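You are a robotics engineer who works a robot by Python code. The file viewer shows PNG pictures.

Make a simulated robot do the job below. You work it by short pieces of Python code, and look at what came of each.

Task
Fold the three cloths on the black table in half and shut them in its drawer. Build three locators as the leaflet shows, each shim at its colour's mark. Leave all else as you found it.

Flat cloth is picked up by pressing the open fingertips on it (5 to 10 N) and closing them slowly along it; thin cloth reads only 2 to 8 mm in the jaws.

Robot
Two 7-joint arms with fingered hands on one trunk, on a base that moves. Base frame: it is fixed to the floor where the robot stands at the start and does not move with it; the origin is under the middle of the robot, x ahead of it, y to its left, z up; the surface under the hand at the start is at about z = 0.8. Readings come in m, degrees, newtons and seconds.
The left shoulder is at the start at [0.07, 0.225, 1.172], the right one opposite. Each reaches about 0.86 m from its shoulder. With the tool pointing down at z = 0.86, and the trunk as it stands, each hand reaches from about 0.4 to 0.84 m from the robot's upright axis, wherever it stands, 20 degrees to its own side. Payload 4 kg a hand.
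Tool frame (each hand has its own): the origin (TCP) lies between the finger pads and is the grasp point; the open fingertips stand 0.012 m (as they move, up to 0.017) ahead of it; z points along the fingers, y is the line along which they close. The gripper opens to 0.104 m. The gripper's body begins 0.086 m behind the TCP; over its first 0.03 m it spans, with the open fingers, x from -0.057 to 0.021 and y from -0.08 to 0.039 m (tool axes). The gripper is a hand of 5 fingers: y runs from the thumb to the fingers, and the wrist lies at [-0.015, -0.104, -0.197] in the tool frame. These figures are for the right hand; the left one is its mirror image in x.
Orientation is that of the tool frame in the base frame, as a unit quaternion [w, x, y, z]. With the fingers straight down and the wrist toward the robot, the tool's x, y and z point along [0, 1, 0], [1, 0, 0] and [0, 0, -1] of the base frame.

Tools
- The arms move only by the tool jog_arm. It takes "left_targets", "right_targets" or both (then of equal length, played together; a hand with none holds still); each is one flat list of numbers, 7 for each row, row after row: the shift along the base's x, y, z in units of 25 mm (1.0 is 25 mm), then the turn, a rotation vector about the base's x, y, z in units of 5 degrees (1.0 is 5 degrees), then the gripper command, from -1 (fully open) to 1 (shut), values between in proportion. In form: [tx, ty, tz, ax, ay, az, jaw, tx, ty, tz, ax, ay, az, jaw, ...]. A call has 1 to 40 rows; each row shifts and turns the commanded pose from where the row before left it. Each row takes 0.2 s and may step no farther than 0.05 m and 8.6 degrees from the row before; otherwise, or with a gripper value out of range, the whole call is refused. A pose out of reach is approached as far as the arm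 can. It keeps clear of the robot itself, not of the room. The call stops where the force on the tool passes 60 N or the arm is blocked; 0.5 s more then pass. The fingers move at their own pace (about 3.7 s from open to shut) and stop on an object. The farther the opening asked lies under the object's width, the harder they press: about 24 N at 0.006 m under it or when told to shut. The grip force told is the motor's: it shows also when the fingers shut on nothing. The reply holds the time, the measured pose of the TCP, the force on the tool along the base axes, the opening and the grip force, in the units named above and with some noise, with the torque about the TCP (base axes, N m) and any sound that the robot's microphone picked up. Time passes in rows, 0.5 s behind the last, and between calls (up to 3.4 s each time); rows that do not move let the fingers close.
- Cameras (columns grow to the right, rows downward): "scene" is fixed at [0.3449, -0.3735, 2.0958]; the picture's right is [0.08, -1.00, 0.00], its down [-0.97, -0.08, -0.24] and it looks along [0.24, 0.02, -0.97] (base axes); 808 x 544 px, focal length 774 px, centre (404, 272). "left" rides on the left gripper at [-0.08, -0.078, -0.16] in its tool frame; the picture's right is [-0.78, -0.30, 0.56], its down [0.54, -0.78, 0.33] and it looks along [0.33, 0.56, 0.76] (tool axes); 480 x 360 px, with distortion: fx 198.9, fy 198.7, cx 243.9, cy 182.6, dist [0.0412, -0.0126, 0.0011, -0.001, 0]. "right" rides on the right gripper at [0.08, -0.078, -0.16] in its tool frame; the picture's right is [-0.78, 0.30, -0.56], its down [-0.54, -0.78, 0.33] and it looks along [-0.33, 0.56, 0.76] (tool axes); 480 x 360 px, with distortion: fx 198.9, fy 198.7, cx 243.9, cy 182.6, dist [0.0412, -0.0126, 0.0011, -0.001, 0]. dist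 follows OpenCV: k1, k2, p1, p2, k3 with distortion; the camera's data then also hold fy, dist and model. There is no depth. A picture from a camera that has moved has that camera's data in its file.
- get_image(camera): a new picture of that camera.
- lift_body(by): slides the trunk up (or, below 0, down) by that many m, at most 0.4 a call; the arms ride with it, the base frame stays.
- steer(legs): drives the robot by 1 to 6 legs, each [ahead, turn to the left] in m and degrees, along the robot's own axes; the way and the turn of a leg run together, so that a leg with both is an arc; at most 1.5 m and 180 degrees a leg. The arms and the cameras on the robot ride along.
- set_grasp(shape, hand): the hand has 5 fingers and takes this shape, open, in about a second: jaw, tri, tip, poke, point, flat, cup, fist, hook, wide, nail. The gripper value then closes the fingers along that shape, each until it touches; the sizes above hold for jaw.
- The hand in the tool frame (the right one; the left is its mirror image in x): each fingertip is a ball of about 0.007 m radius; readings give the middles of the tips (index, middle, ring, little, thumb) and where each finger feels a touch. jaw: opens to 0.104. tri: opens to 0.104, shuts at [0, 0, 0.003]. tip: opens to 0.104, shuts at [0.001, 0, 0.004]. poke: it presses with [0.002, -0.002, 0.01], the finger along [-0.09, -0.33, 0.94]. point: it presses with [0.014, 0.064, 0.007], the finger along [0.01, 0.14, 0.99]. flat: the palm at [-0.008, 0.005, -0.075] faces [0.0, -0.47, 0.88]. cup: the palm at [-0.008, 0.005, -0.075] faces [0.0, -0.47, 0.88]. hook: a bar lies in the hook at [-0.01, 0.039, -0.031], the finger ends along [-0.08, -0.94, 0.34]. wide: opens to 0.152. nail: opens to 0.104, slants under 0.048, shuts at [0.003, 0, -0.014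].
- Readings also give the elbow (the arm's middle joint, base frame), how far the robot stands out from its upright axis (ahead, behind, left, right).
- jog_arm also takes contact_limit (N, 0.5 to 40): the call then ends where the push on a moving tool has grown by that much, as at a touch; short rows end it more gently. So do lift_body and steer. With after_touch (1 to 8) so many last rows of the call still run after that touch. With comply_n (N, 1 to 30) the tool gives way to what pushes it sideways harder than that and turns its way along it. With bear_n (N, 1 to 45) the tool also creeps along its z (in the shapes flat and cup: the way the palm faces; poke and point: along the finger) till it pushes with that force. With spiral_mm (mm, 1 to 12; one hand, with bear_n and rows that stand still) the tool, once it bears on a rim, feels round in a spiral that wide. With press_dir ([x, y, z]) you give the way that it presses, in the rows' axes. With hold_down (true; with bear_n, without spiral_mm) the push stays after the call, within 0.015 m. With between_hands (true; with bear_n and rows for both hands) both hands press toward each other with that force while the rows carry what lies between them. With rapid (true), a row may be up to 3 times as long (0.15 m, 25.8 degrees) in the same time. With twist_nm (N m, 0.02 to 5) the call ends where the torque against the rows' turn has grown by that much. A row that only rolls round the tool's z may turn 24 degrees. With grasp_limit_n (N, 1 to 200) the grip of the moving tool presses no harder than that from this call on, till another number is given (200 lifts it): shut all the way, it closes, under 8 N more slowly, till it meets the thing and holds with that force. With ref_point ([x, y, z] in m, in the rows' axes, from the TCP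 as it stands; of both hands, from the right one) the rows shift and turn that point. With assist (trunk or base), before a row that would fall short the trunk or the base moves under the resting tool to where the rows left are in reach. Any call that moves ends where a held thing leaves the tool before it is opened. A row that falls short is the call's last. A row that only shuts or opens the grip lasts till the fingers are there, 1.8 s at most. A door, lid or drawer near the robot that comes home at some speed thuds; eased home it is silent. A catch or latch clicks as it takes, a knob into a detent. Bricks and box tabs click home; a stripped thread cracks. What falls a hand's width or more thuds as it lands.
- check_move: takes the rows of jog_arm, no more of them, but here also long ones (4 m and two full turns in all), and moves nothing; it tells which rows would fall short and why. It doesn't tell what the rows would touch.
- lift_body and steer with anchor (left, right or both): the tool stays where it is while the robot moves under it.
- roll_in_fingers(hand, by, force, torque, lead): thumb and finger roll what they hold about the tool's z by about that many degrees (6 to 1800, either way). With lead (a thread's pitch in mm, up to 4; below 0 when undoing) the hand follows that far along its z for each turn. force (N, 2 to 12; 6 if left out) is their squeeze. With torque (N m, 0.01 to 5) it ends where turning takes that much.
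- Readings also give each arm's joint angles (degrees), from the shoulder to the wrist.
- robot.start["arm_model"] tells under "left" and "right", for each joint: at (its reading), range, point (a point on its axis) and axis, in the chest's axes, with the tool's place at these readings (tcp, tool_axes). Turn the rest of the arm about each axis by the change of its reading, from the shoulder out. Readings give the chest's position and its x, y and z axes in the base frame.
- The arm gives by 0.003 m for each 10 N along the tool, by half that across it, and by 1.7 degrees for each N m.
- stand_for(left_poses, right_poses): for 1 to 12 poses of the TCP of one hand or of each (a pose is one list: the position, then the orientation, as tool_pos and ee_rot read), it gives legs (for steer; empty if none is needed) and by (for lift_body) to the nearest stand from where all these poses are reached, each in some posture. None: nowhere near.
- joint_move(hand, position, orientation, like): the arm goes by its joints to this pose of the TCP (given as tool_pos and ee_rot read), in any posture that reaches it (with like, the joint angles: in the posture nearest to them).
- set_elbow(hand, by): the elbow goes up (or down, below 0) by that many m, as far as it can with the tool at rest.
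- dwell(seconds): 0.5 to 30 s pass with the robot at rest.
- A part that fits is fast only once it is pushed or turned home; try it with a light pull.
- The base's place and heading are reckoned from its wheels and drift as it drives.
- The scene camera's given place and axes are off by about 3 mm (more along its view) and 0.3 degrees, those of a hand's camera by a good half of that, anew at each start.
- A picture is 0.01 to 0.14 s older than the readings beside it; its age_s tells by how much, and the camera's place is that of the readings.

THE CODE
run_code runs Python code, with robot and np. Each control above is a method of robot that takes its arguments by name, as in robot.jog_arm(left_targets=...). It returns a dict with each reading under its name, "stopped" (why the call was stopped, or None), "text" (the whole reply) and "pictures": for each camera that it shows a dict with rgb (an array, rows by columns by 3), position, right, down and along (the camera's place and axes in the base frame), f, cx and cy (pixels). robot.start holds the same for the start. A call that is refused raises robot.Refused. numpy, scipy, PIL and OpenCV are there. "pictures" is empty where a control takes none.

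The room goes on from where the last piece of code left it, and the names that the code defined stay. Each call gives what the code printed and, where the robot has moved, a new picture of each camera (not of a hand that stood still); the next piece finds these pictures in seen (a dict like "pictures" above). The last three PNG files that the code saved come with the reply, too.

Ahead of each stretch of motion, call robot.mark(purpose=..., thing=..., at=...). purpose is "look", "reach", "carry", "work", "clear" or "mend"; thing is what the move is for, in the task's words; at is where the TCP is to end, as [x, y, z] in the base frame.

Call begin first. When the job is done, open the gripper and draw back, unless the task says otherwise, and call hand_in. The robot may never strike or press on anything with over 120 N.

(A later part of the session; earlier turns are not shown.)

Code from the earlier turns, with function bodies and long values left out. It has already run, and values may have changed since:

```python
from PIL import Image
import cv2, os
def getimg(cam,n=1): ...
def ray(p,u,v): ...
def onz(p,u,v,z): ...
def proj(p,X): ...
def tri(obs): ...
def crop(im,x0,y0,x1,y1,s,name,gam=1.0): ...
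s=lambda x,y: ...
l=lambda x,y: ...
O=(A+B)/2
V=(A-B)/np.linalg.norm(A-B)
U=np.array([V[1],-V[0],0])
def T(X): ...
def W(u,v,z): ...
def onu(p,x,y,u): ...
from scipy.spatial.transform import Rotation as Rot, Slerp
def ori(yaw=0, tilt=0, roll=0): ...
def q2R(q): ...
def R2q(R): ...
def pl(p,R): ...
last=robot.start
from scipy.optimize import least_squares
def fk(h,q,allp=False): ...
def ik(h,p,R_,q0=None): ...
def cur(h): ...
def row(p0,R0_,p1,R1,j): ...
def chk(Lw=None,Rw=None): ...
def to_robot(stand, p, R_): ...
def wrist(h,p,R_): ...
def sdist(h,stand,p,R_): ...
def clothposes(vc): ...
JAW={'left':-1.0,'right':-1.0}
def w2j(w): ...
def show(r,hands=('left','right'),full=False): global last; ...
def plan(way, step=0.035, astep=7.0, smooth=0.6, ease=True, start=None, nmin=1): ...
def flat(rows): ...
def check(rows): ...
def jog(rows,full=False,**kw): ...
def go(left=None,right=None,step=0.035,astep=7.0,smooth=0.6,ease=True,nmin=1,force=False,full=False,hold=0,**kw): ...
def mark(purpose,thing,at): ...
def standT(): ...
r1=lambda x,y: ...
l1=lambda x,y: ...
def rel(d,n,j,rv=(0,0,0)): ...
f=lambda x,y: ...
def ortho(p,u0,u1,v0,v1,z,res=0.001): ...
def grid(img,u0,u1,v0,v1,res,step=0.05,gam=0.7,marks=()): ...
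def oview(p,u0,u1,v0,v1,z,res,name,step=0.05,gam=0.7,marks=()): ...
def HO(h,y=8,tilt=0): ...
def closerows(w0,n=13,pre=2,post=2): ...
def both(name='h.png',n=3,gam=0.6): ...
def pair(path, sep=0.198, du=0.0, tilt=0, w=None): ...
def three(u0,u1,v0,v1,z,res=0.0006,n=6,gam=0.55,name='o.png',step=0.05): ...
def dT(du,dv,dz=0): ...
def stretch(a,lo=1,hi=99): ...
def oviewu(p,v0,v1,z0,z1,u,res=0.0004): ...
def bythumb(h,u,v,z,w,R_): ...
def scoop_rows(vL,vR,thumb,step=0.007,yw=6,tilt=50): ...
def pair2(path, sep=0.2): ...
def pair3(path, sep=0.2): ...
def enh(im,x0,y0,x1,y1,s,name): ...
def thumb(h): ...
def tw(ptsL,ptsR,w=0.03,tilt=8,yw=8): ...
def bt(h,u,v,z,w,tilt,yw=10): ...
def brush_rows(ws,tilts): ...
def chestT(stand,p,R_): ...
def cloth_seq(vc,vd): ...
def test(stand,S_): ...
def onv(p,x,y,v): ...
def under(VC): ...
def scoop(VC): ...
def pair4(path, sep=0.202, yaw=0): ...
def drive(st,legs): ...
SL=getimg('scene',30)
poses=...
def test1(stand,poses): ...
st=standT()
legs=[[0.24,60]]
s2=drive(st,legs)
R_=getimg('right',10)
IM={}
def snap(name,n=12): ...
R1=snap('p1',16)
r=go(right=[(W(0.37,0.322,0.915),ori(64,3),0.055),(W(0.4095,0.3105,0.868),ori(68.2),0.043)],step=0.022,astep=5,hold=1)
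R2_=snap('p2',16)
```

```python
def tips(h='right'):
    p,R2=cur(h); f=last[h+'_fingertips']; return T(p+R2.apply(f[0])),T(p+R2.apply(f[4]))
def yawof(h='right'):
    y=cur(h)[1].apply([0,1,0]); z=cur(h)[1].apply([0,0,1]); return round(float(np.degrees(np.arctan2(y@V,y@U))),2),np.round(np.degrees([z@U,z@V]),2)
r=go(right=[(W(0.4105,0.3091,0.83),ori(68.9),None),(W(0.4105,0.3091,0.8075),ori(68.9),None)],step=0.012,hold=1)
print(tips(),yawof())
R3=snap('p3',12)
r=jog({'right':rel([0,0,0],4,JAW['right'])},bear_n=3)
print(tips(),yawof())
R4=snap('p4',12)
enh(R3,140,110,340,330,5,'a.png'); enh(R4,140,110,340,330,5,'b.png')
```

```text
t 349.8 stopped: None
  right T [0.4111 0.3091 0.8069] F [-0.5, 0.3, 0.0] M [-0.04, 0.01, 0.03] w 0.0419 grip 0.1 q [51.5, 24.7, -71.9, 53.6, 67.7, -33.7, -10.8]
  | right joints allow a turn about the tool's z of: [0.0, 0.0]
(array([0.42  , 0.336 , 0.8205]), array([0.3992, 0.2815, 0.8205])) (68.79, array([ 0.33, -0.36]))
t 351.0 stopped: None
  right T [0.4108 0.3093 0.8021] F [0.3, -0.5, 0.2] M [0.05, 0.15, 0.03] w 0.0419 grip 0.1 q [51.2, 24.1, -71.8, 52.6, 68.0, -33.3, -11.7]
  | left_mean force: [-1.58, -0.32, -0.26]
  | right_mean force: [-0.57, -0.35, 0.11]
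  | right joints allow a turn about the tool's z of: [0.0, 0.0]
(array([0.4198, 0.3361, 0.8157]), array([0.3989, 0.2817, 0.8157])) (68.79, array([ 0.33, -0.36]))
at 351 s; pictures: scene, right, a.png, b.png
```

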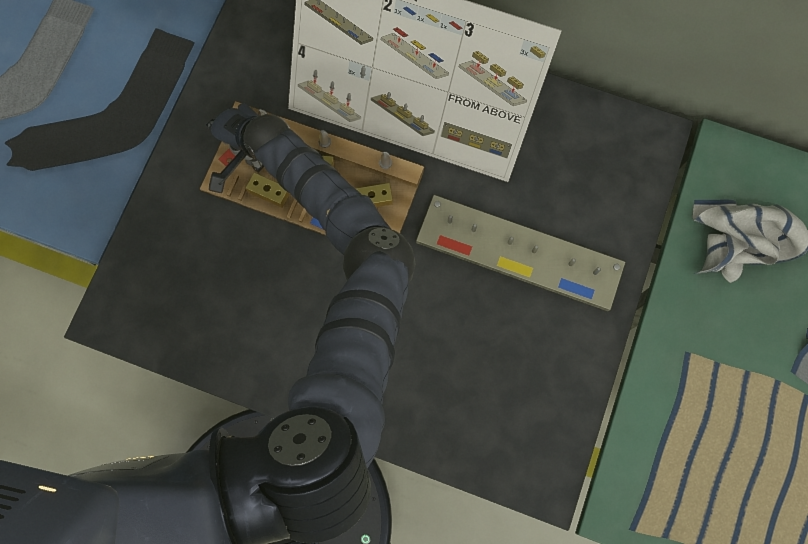

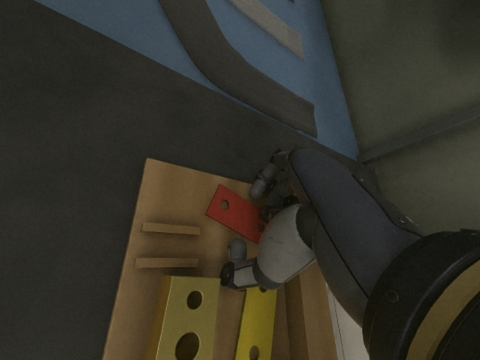

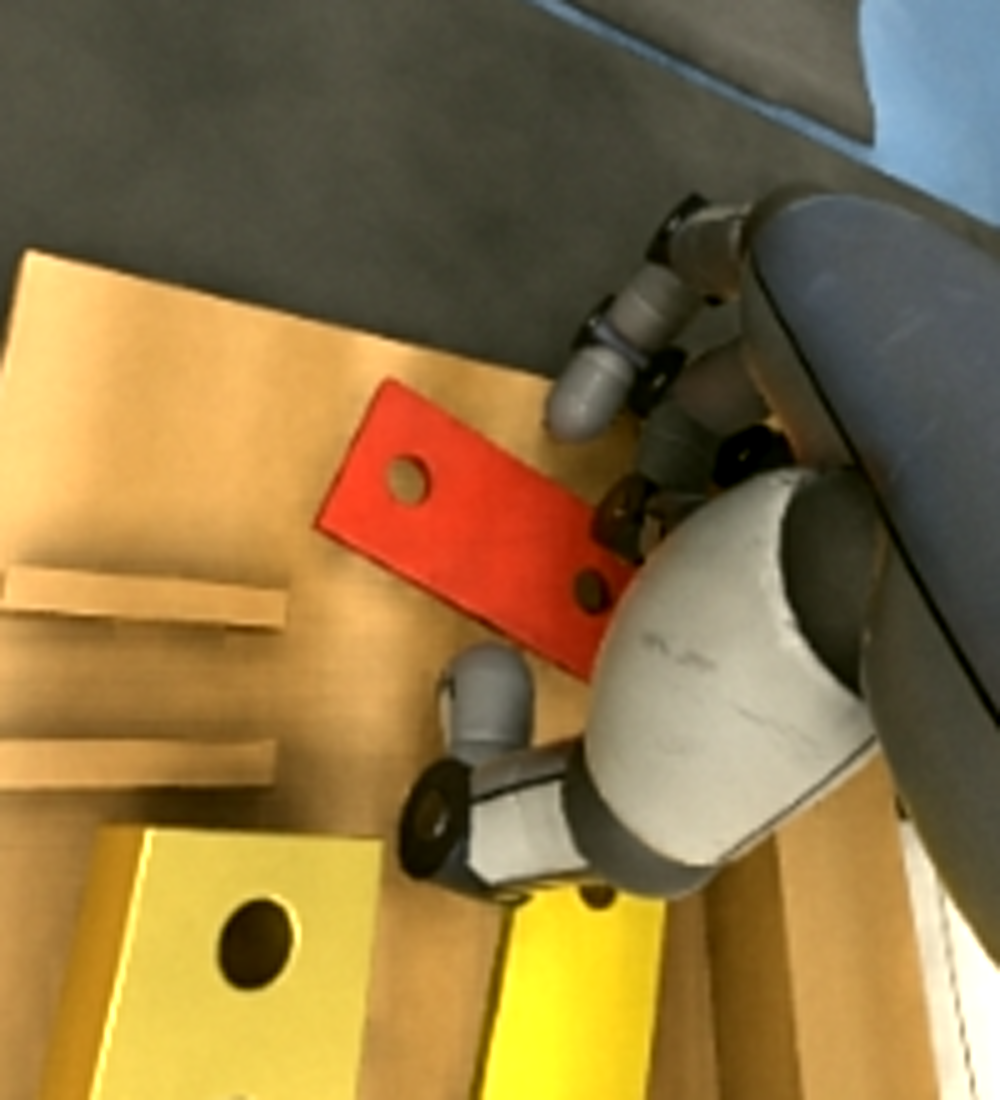

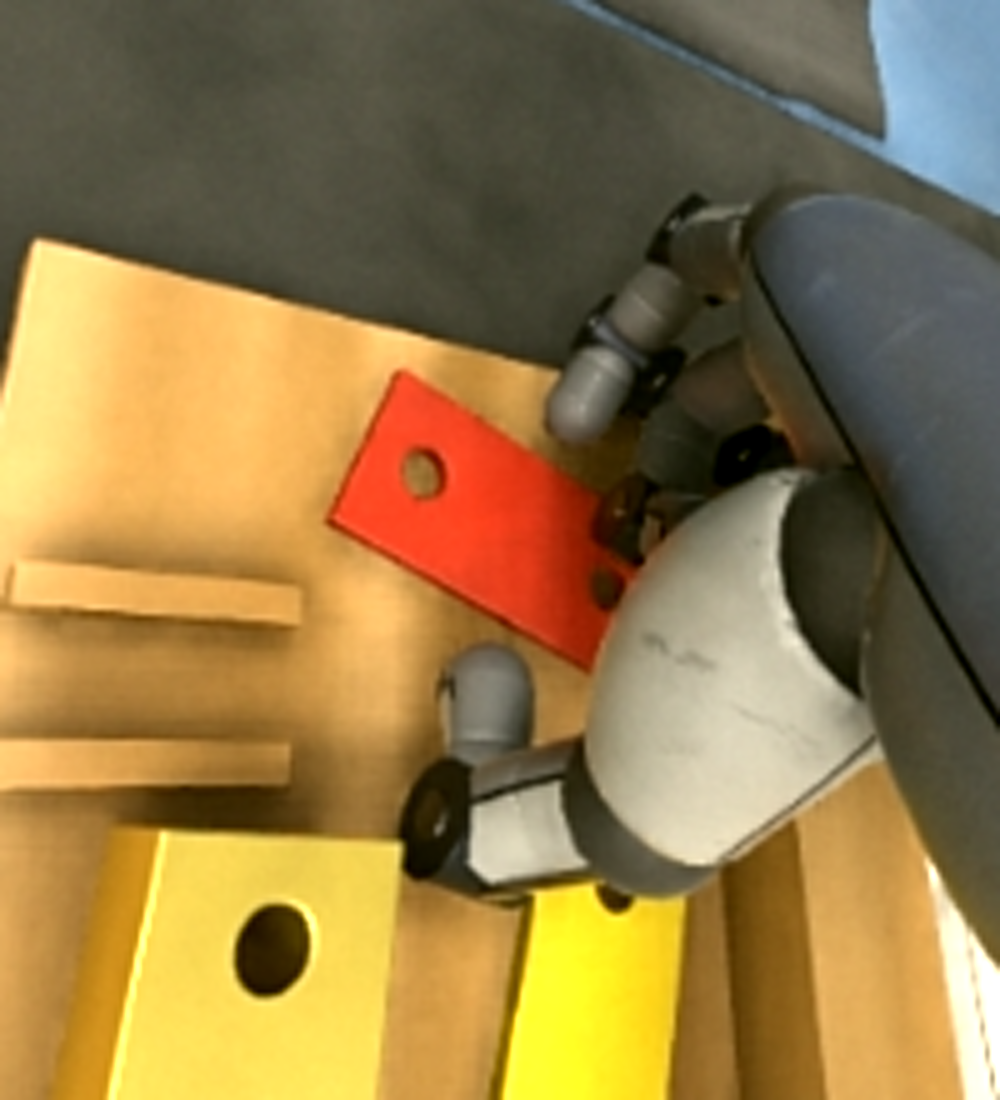

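```python
r=jog({'right':rel([0,0,0],5,JAW['right'])},bear_n=3)
print(tips(),yawof())
R4=snap('p4b',12)
enh(R4,140,110,340,330,5,'b.png')
```

```text
t 352.5 stopped: None
  right T [0.411  0.3094 0.8011] F [-0.7, -0.3, 3.5] M [0.01, 0.1, -0.08] w 0.043 grip 0.2 q [51.1, 23.9, -71.6, 52.1, 68.3, -33.1, -12.1]
  | left_mean force: [-1.6, -0.3, -0.25]
  | right_mean force: [-0.27, -0.34, 2.57]
  | right_touch: [[0.0041, 0.0247, -0.0063], -, -, -, [-0.0016, -0.0241, -0.0071]]
  | right joints allow a turn about the tool's z of: [0.0, 0.0]
(array([0.4206, 0.337 , 0.8152]), array([0.3993, 0.2828, 0.8163])) (68.79, array([ 0.33, -0.25]))
at 353 s; pictures: scene, b.png
```

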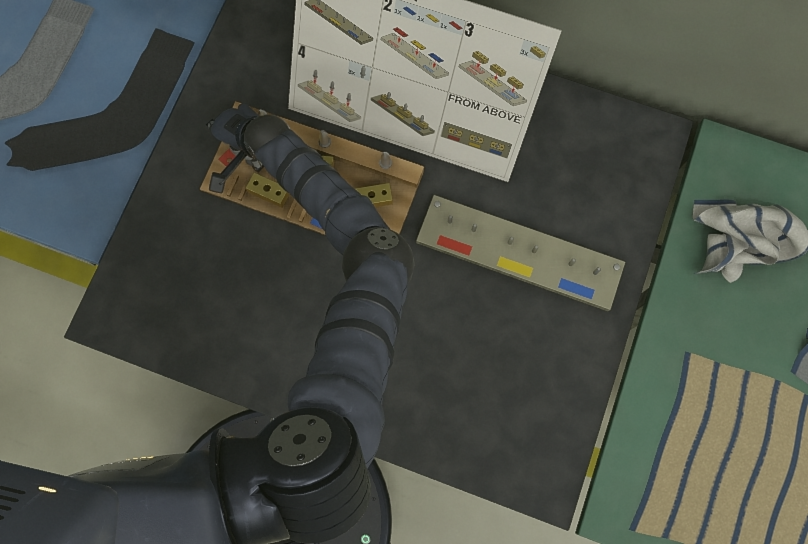

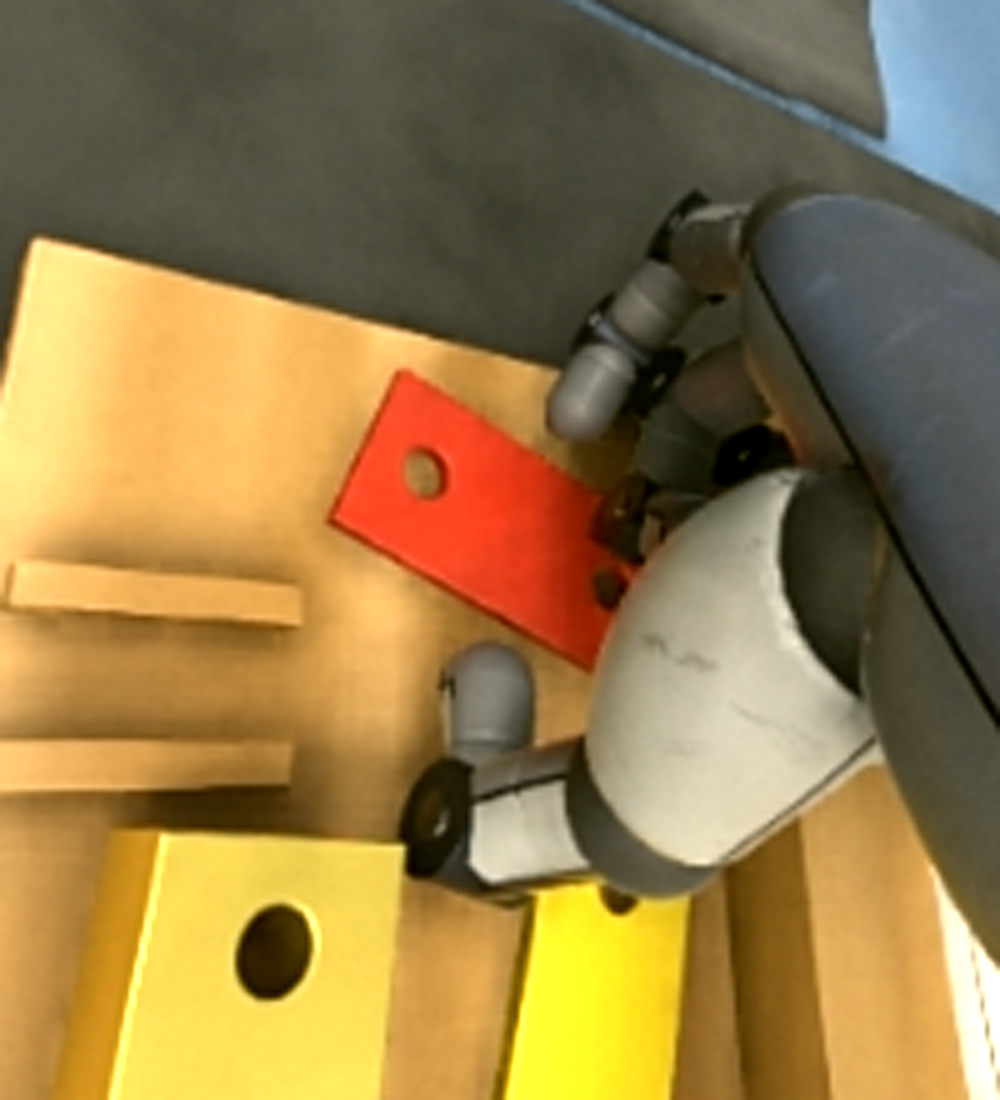

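```python
r=jog({'right':[[0]*6+[1.0]]*3},bear_n=3,grasp_limit_n=5)
print(tips(),yawof())
R5=snap('p5',12)
enh(R5,140,110,340,330,5,'b.png')
```

```text
t 354.7 stopped: None
  right T [0.4108 0.3087 0.8013] F [-0.6, -0.8, 4.1] M [-0.08, 0.22, -0.05] w 0.0267 grip 4.9 q [51.2, 24.0, -71.7, 52.2, 68.2, -33.2, -12.0]
  | left_mean force: [-1.63, -0.28, -0.23]
  | right_mean force: [-0.67, -0.87, 3.68]
  | right_touch: [[-0.0002, 0.0118, -0.009], -, -, -, [-0.0003, -0.0195, -0.0088]]
  | right joints allow a turn about the tool's z of: [0.0, 0.0]
(array([0.4138, 0.3254, 0.8142]), array([0.3996, 0.2856, 0.8163])) (68.79, array([ 0.33, -0.36]))
at 355 s; pictures: scene, right, b.png
```

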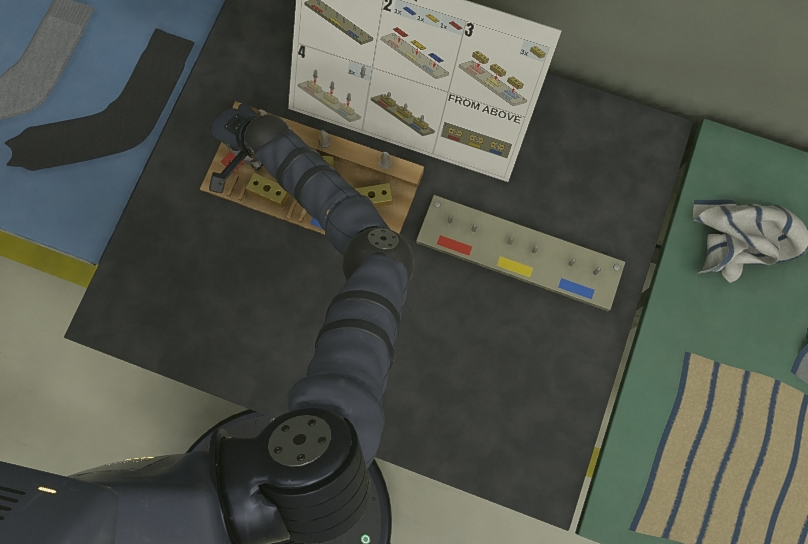

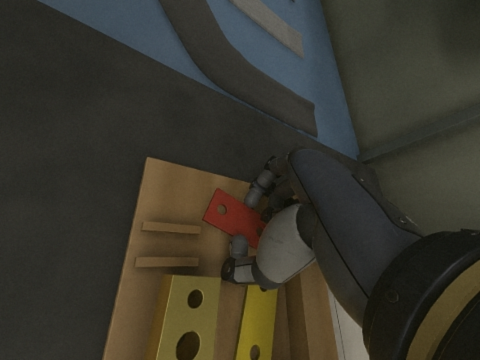

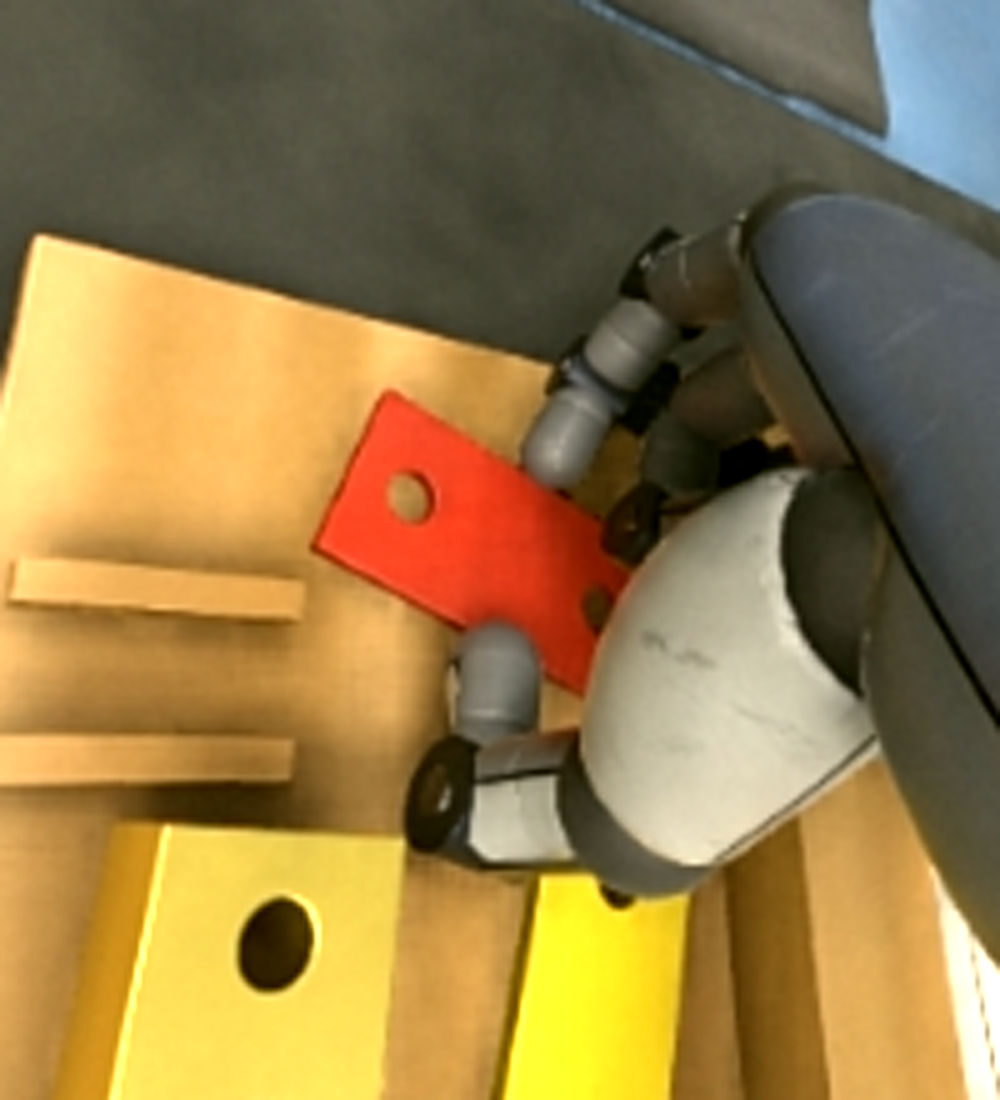

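```python
mark('carry','red shim',W(0.417,-0.108,0.82))
r=jog({'right':rel([0,0,0.004],1,1.0)+rel([0,0,0.048],6,1.0)})
print(tips(),yawof())
R6=snap('p6',16)
enh(R6,140,110,340,330,5,'b.png')
```

```text
t 356.5 stopped: None
  right T [0.4114 0.309  0.8528] F [0.4, 0.6, -1.4] M [-0.14, 0.28, -0.08] w 0.0262 grip 4.8 q [53.8, 28.8, -70.9, 62.8, 63.9, -39.3, -4.1]
  | right_touch: [[-0.0013, 0.0126, -0.0082], -, -, -, [-0.0018, -0.0199, -0.0071]]
  | right joints allow a turn about the tool's z of: [120.0, -40.0]
(array([0.4143, 0.3257, 0.8658]), array([0.399 , 0.2857, 0.8662])) (68.79, array([ 0.45, -0.25]))
at 357 s; pictures: scene, right, b.png
```

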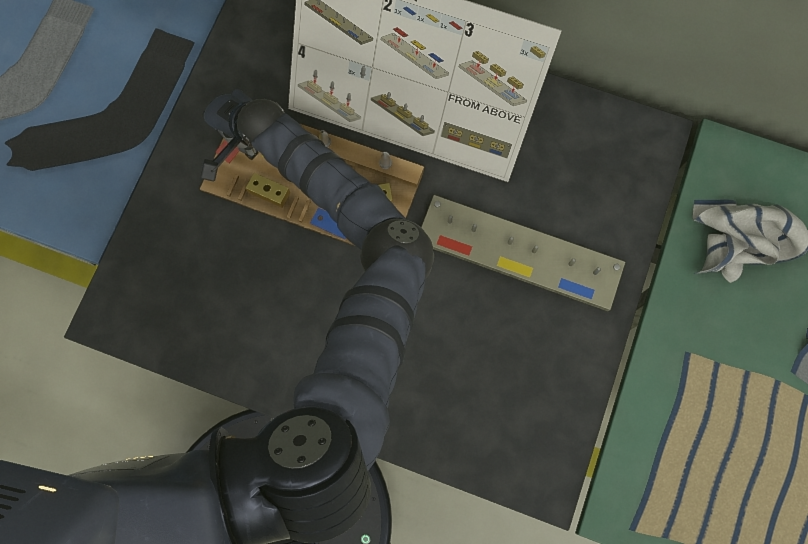

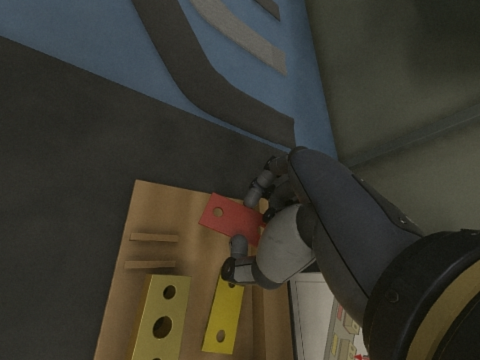

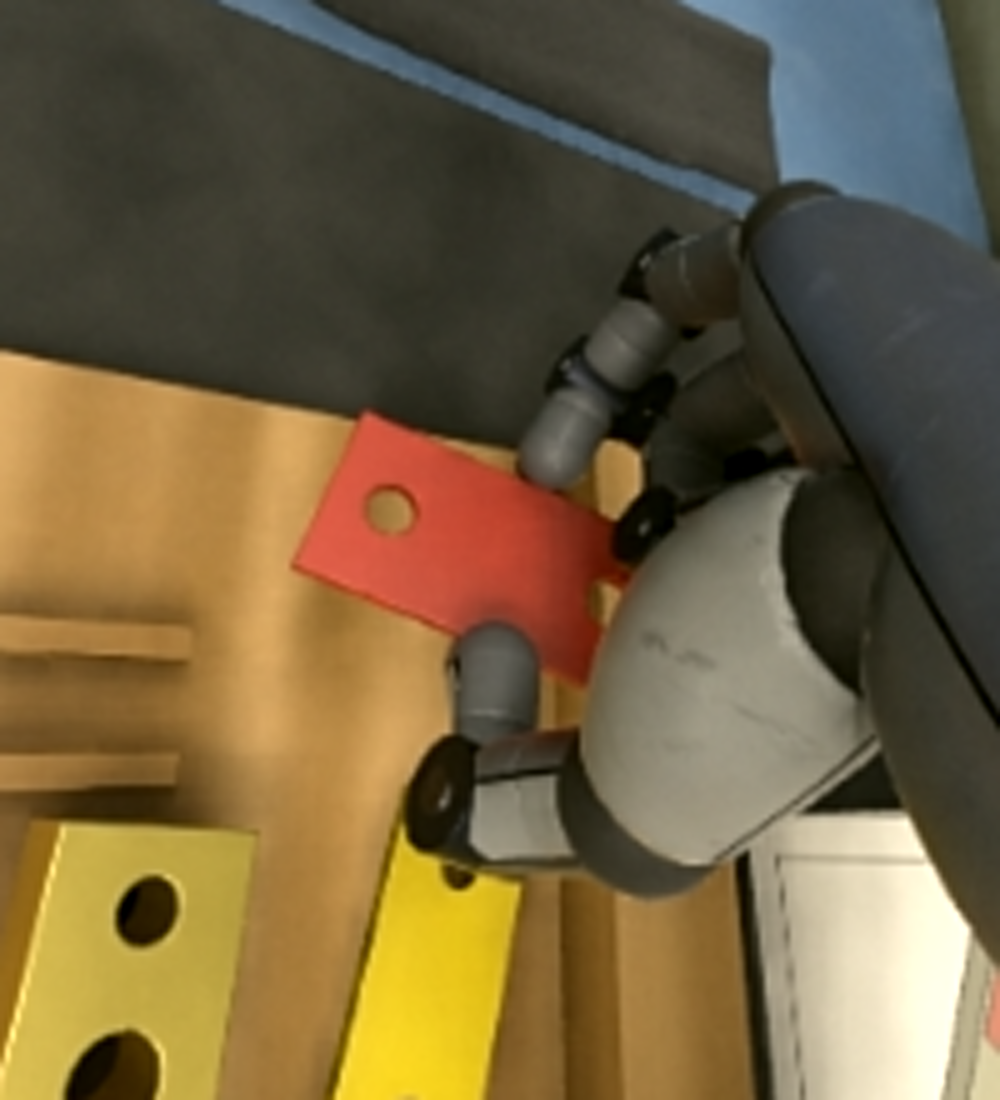

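```python
from scipy.ndimage import map_coordinates
CAL=np.zeros(6)   # camera mount correction in tool axes: dx,dy,dz, rx,ry,rz
def camc(p,cal=None):
    cal=CAL if cal is None else cal
    if 'tcp' not in p: return p
    Rt=p['tcp'][1]; dR=Rt*Rot.from_rotvec(cal[3:])*Rt.inv()
    q=dict(p); q['position']=np.array(p['position'])+Rt.apply(cal[:3])
    for k in ('right','down','along'): q[k]=dR.apply(p[k])
    return q
def Wn(X): X=np.atleast_2d(X); return O+X[:,:1]*U+X[:,1:2]*V+X[:,2:3]*np.array([0,0,1.])
def samp(img,px): return np.stack([map_coordinates(img[...,c],[px[...,1]-0.5,px[...,0]-0.5],order=3,prefilter=False,mode='nearest') for c in range(3)],-1)
from scipy.ndimage import spline_filter
def spl(p):
    if 'spl' not in p: p['spl']=np.stack([spline_filter(p['rgb'][...,c].astype(float),3) for c in range(3)],-1)
    return p['spl']
LEN,WID,HS,HR=0.068,0.032,0.0437,0.0045
def outline(kind='shim',hr=None,L_=None,W_=None,hs=None):
    L_=L_ or LEN; W_=W_ or WID; hs=hs or HS; hr=hr or HR
    P_=[];N=[];lab=[]
    for s in np.linspace(-0.46,0.46,24):
        for sg in (1,-1): P_.append([s*L_,sg*W_/2,0]); N.append([0,sg,0]); lab.append('y+' if sg>0 else 'y-')
    for s in np.linspace(-0.42,0.42,12):
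        for sg in (1,-1): P_.append([sg*L_/2,s*W_,0]); N.append([sg,0,0]); lab.append('x+' if sg>0 else 'x-')
    holes=[(hs/2,hr,'h+'),(-hs/2,hr,'h-')]+([(0,0.0063,'h0')] if kind=='block' else [])
    for cx,rr,l in holes:
        for a in np.linspace(0,2*np.pi,20,endpoint=False): P_.append([cx+rr*np.cos(a),rr*np.sin(a),0]); N.append([-np.cos(a),-np.sin(a),0]); lab.append(l)
    return np.array(P_),np.array(N,float),np.array(lab)
def draw(p,Xs,box,s,name,cols=((0,255,255),(255,0,255),(0,255,0)),gain=1.6):
    x0,y0,x1,y1=box
    a=cv2.resize(np.clip(p['rgb'][y0:y1,x0:x1]*gain,0,255).astype(np.uint8),None,fx=s,fy=s,interpolation=cv2.INTER_CUBIC)
    for X,c in zip(Xs,cols):
        for x,y in proj(camc(p),X): cv2.circle(a,(int((x-x0)*s),int((y-y0)*s)),1,c,-1)
    if name: Image.fromarray(a).save(name)
    return a
def partW(c,yaw,P_):   # part lying level: centre (u,v,z top), yaw of the hand that grips it across; part x = tool x
    return W(*c)+ori(yaw).apply(P_)
P_,N_,lab=outline()
Image.fromarray(np.hstack([draw(IM[k],[partW((0.4096,0.3095,z),68.9,P_)],(170,180,280,260),8,None) for k,z in (('p2',0.811),('p3',0.811))])).save('a.png')
R6b=snap('p6b',16); print(np.abs(R6b['rgb']-R6['rgb']).mean(),np.abs(R6b['rgb']-R6['rgb'])[185:250,195:265].max())
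enh(R6b,185,175,285,260,12,'b.png')
```

```text
0.3971845 2.0
at 357 s; pictures: a.png, b.png
```

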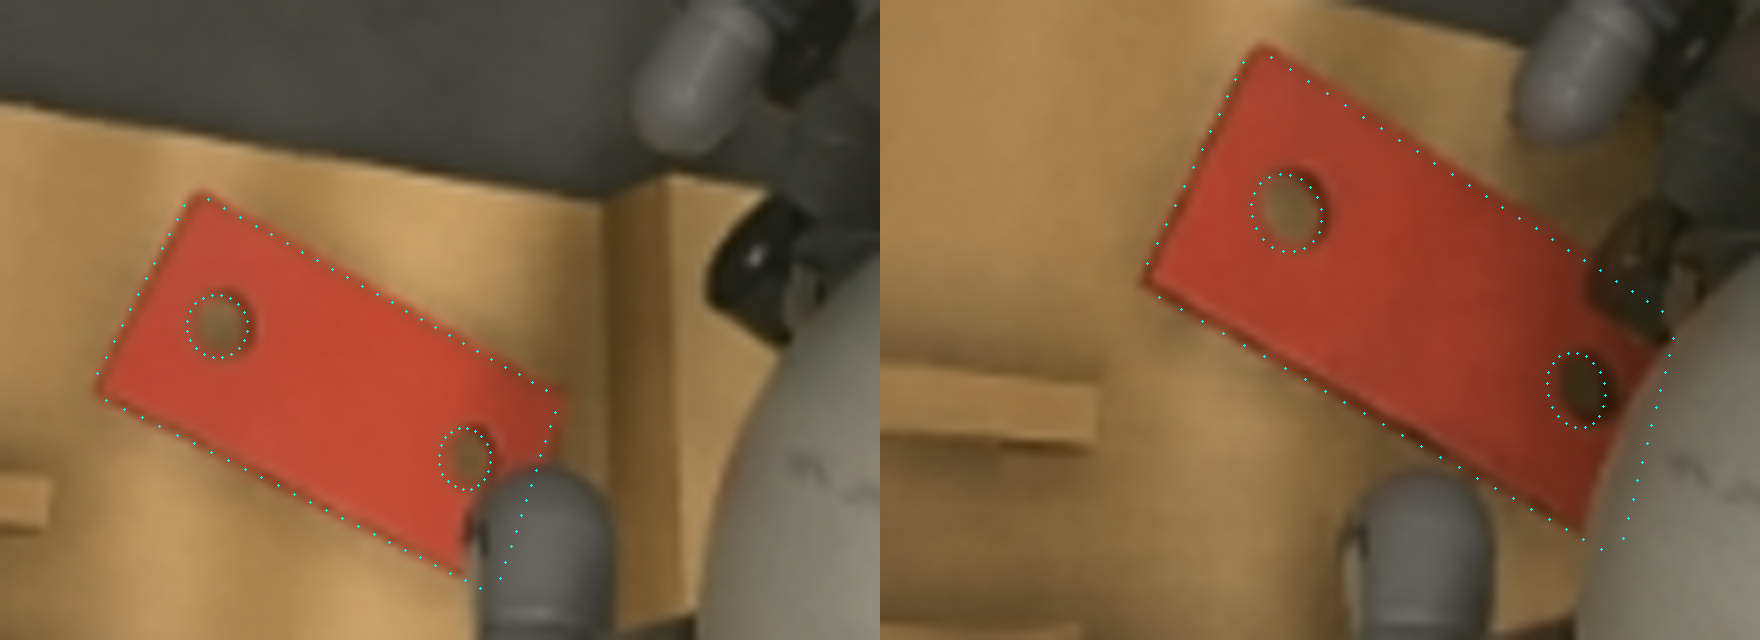

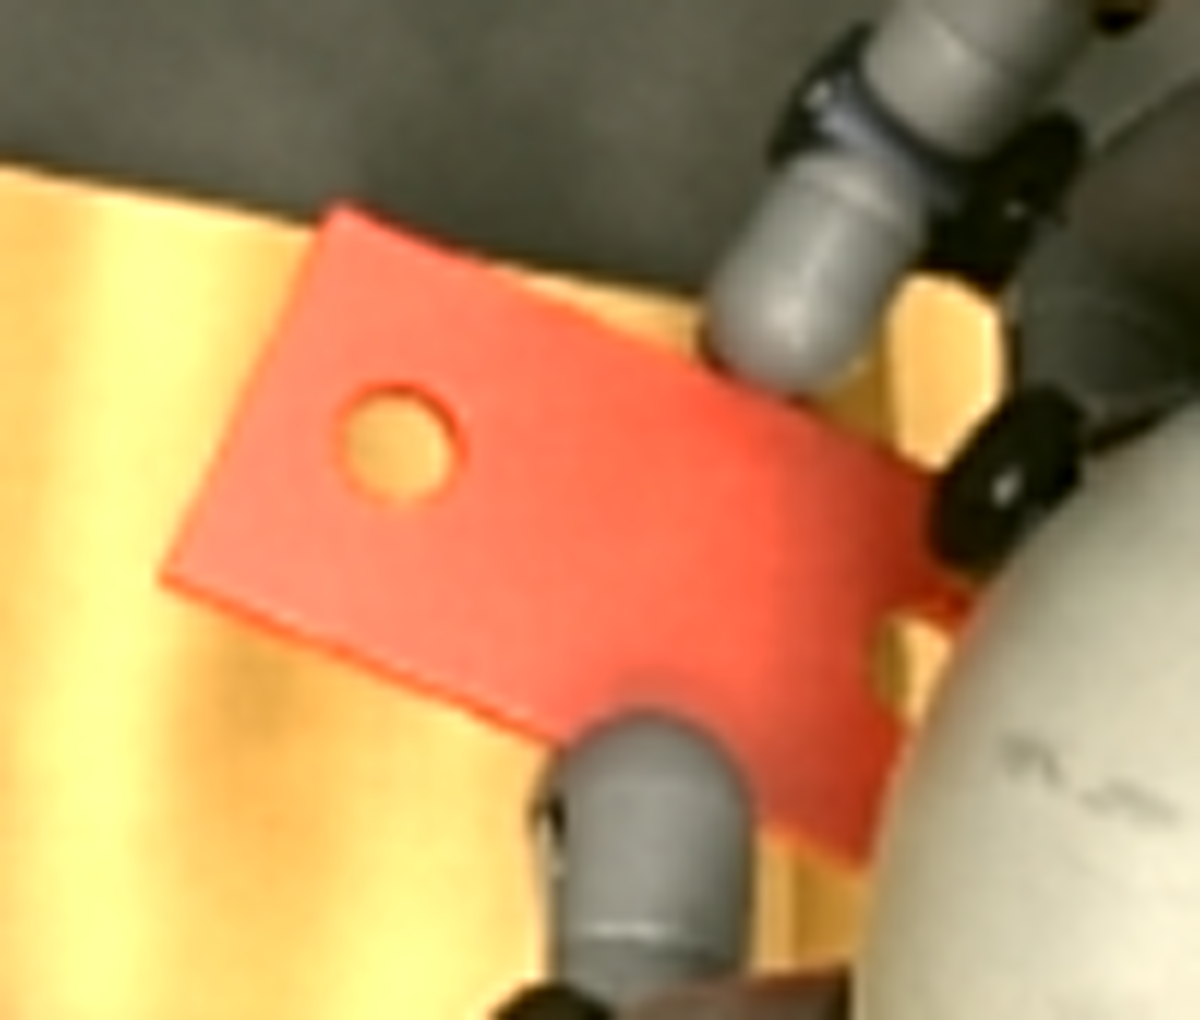

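```python
def edges(p,X,Nw,mode='chroma',rng=2.6,minc=None):
    # X: world edge points, Nw: outward normals; returns measured pixel, pixel normal, contrast, inside colour
    pc=camc(p); a=proj(pc,X)
    return a
def measure(p,X,Xn,Xt,mode,rng=2.8):
    pc=camc(p); a=proj(pc,X); t=proj(pc,Xt)-a; t/=np.linalg.norm(t,axis=1,keepdims=True)
    n=np.stack([t[:,1],-t[:,0]],1); s_=np.sign(((proj(pc,Xn)-a)*n).sum(1)); n*=s_[:,None]
    ss=np.linspace(-rng,rng,29); px=a[:,None,:]+ss[None,:,None]*n[:,None,:]
    c=samp(spl(p),px); ins=c[:,:4].mean(1)
    if mode=='chroma': f=c/np.maximum(c.sum(2,keepdims=True),20)
    else: f=(np.maximum(c,0)/255).mean(2,keepdims=True)**1.0
    fi=f[:,:3].mean(1); fo=f[:,-3:].mean(1); d=fo-fi; con=np.linalg.norm(d,axis=1)
    g=((f-fi[:,None])*d[:,None]).sum(2)/np.maximum(con**2,1e-9)[:,None]
    off=np.full(len(a),np.nan)
    for i in range(len(a)):
        k=np.where((g[i,:-1]<0.5)&(g[i,1:]>=0.5))[0]
        if len(k):
            k=k[np.argmin(np.abs(ss[k]))]; off[i]=ss[k]+(0.5-g[i,k])/(g[i,k+1]-g[i,k])*(ss[1]-ss[0])
    H,Wd=p['rgb'].shape[:2]
    off[(a[:,0]<4)|(a[:,0]>Wd-4)|(a[:,1]<4)|(a[:,1]>H-4)]=np.nan
    return a+off[:,None]*n,n,con,ins,c[:,-4:].mean(1)
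def silh(p,c,R_,P_,N_,th):
    # part frame: z down, top face at 0; an edge whose wall faces the camera shows its lower rim
    X=c+R_.apply(P_); Nw=R_.apply(N_); face=((camc(p)['position']-X)*Nw).sum(1)>0
    Q=P_.copy(); Q[face,2]=th; return Q
ISCOL={'red':lambda c:(c[:,0]>1.9*c[:,1])&(c[:,0]>35),
       'yellow':lambda c:(c[:,1]>0.8*c[:,0])&(c[:,2]<0.33*c[:,1])&(c[:,0]>35),
       'blue':lambda c:(c[:,2]>1.5*c[:,0])&(c[:,2]>30)}
def shim_obs(p,c,R_,col,th=0.002,mask=None):
    P_,N_,lab=outline(); Q=silh(p,c,R_,P_,N_,th); Tn=np.cross([0,0,1],N_)
    f=lambda A:c+R_.apply(A)
    m,n,con,ins,out=measure(p,f(Q),f(Q+N_*0.001),f(Q+Tn*0.001),'chroma')
    ok=np.isfinite(m[:,0])&ISCOL[col](ins)&~ISCOL[col](out)&(con>0.06)
    if mask is not None: ok&=~mask(proj(camc(p),f(Q)))
    return Q[ok],m[ok],n[ok],lab[ok]
def handmask(p):
    # pixels covered by the thumb, finger and palm in the nail pinch
    img=np.zeros((360,480),np.uint8)
    for poly in ([(228,232),(250,230),(256,246),(256,226),(268,212),(258,213),(257,208),(243,209),(243,196),(262,160),(300,140),(480,225),(480,360),(360,360),(312,265),(272,292),(220,290),(220,262),(228,255)],):
        cv2.fillPoly(img,[np.array(poly,np.int32)],1)
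    return lambda px:img[np.clip(px[:,1].astype(int),0,359),np.clip(px[:,0].astype(int),0,479)]>0
def inhand(p,col,x0,prior=None,th=0.002,name=None,it=6,verbose=True):
    # x: centre of the top face in the tool frame (mm), rotation vector (deg)
    pt,Rt=p['tcp']; x=np.array(x0,float); hm=handmask(p)
    pose=lambda x:(pt+Rt.apply(x[:3]/1000),Rt*Rot.from_rotvec(x[3:],degrees=True))
    for i in range(it):
        Q,m,n,lb=shim_obs(p,*pose(x),col,th,hm)
        def res(x):
            c,R_=pose(x); e=((proj(camc(p),c+R_.apply(Q))-m)*n).sum(1)/0.25
            return np.r_[e,(x-np.array(prior[0]))/np.array(prior[1])] if prior else e
        s_=least_squares(res,x,loss='soft_l1'); x=s_.x
    sd=np.sqrt(np.diag(np.linalg.inv(s_.jac.T@s_.jac)))
    if verbose: print('in hand',np.round(x,2),'+-',np.round(sd,2),'n',len(Q),'rms px',round(float(np.sqrt(np.mean(s_.fun[:len(Q)]**2))*0.25),2))
    if name:
        c,R_=pose(x); draw(p,[c+R_.apply(outline()[0]),c+R_.apply(Q)],(185,175,285,260),10,name)
    return x
x5=inhand(IM['p5'],'red',[1,-3.7,-8.8,0,0,0],prior=([0,-3.7,-8.8,0,0,0],[5,5,0.3,0.5,0.5,3]),name='a.png')
best=None
for ty in (-10,-16,-22):
    x6=inhand(IM['p6'],'red',[x5[0],x5[1],-8.8,0,ty,0],prior=([x5[0],x5[1],-8.8,0,0,0],[2,2,0.7,2,50,3]),name='b.png',it=8)
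```

```text
in hand [ 1.25 -3.81 -8.97 -2.05  0.17 -1.32] +- [0.14 0.19 0.35 0.6  0.46 0.28] n 55 rms px 0.19
in hand [  2.    -5.28  -8.88  -3.99 -12.38  -2.25] +- [0.2  0.28 0.65 1.17 1.4  0.46] n 55 rms px 0.33
in hand [  2.01  -5.26  -8.94  -4.06 -12.73  -2.27] +- [0.2  0.28 0.66 1.21 1.39 0.46] n 56 rms px 0.35
in hand [  2.01  -5.26  -8.94  -4.06 -12.73  -2.27] +- [0.2  0.28 0.66 1.21 1.39 0.46] n 56 rms px 0.35
at 357 s; pictures: a.png, b.png
```

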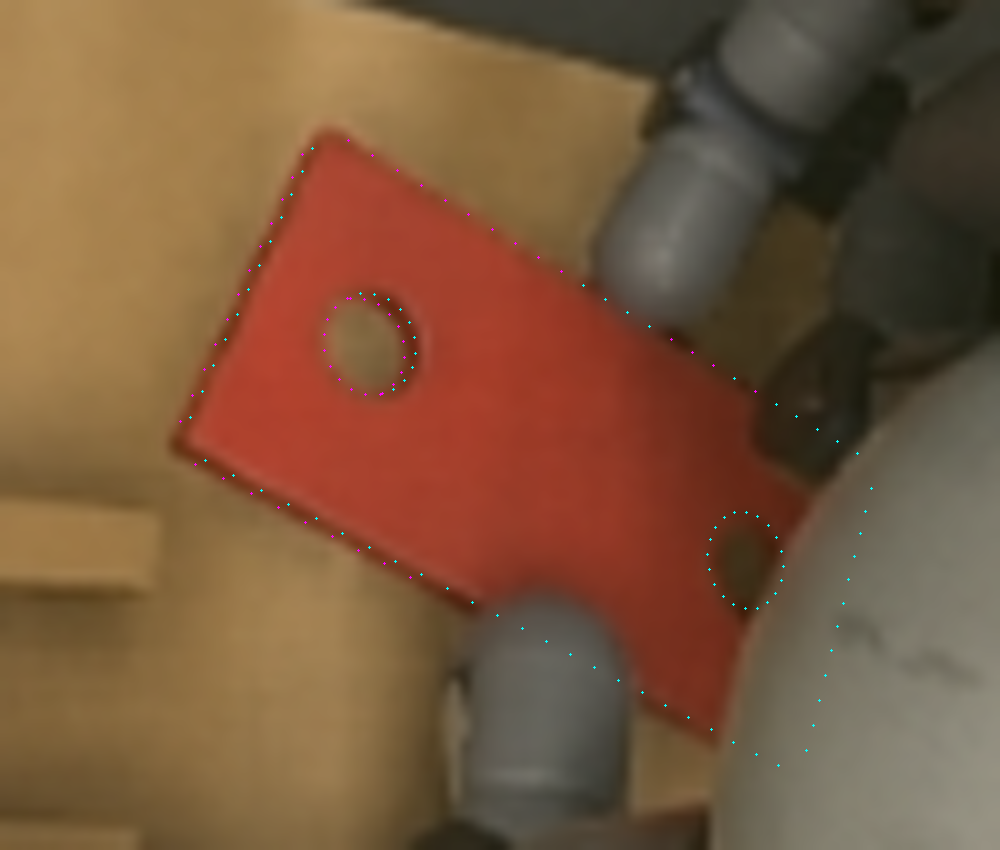

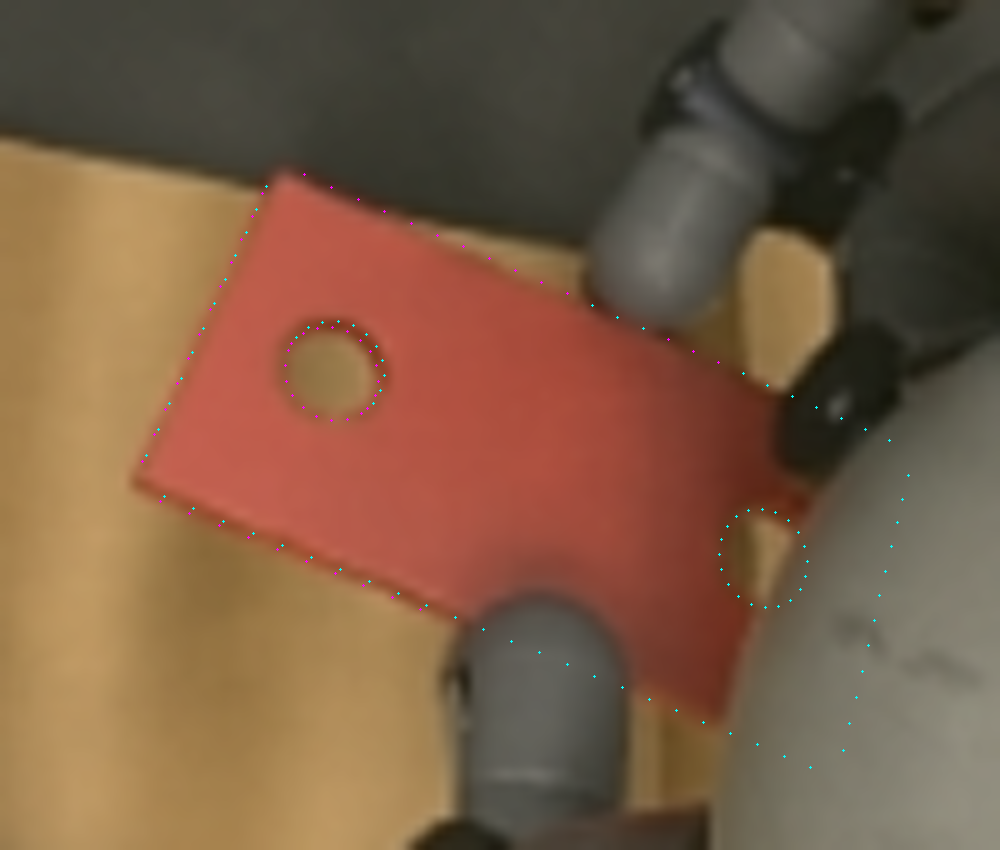

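```python
def vcam(pt,Rt):
    ref=IM['p6']; p0,R0=ref['tcp']; q={k:ref[k] for k in ('f','cx','cy','fy','dist')}
    q['position']=pt+Rt.apply(R0.inv().apply(ref['position']-p0))
    for k in ('right','down','along'): q[k]=Rt.apply(R0.inv().apply(ref[k]))
    return q
DW=np.array([[0.416,v+0.010,z] for v in (-0.0968,-0.1406,-0.2062,-0.2499,-0.3155,-0.3593) for z in (0.82,0.846)])
ims=[]
for c,y in (((0.33,0.03,0.89),10),((0.34,-0.03,0.88),0),((0.36,-0.07,0.875),0),((0.415,-0.109,0.865),0)):
    q=vcam(W(*c),ori(y)); a=np.clip(IM['p6']['rgb']*1.6,0,255).astype(np.uint8).copy()
    px=proj(q,Wn(DW))
    for i in range(6): cv2.line(a,tuple(px[2*i].astype(int)),tuple(px[2*i+1].astype(int)),(0,255,255),2)
    ims.append(a)
Image.fromarray(np.vstack([np.hstack(ims[:2]),np.hstack(ims[2:])])).save('a.png')
```

```text
at 357 s; pictures: a.png
```

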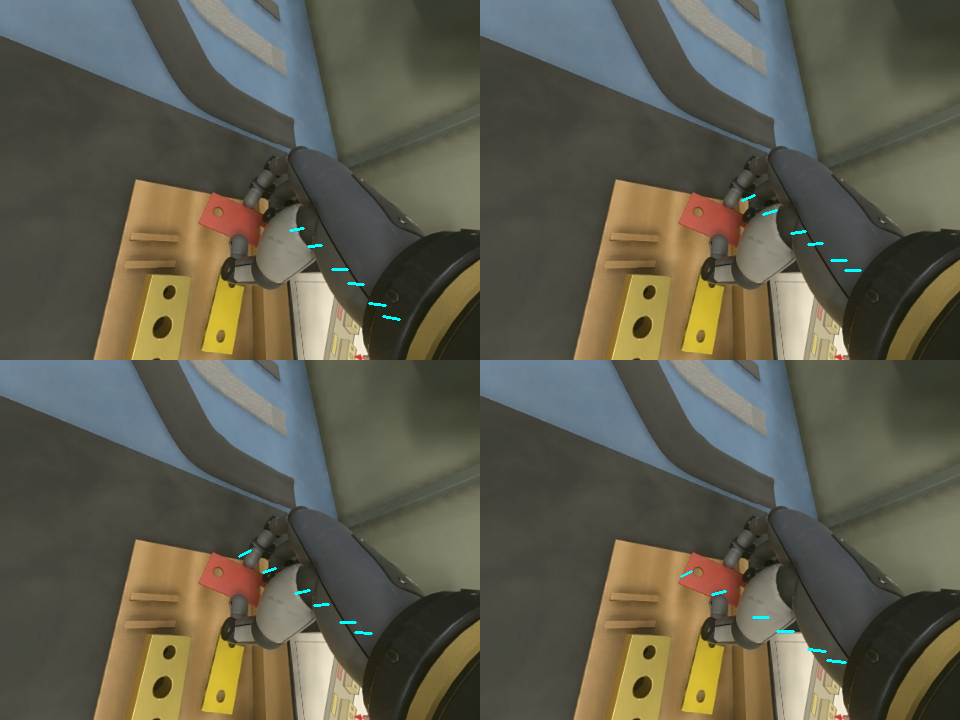

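```python
ims=[]
for c,y in (((0.415,-0.109,0.95),0),((0.415,-0.109,0.925),0),((0.415,-0.109,0.90),0),((0.40,-0.115,0.92),0)):
    q=vcam(W(*c),ori(y)); a=np.clip(IM['p6']['rgb']*1.6,0,255).astype(np.uint8).copy()
    px=proj(q,Wn(DW))
    for i in range(6): cv2.line(a,tuple(px[2*i].astype(int)),tuple(px[2*i+1].astype(int)),(0,255,255),2)
    ims.append(cv2.resize(a[130:330,120:360],None,fx=3,fy=3))
Image.fromarray(np.vstack([np.hstack(ims[:2]),np.hstack(ims[2:])])).save('a.png')
# leaflet corners: scene + hand camera
print('leaflet base',[T(onz(SL,x,y,0.803)) for x,y in ((289,108),(509,181))])
for z in (0.95,1.0,1.03,1.06): print(z,T(onz(SL,561,31,z)))
```

```text
leaflet base [array([0.5202, 0.2496, 0.803 ]), array([ 0.5256, -0.1693,  0.803 ])]
0.95 [ 0.7457 -0.1658  0.95  ]
1.0 [ 0.7135 -0.1657  1.    ]
1.03 [ 0.6942 -0.1656  1.03  ]
1.06 [ 0.6749 -0.1655  1.06  ]
at 357 s; pictures: a.png
```

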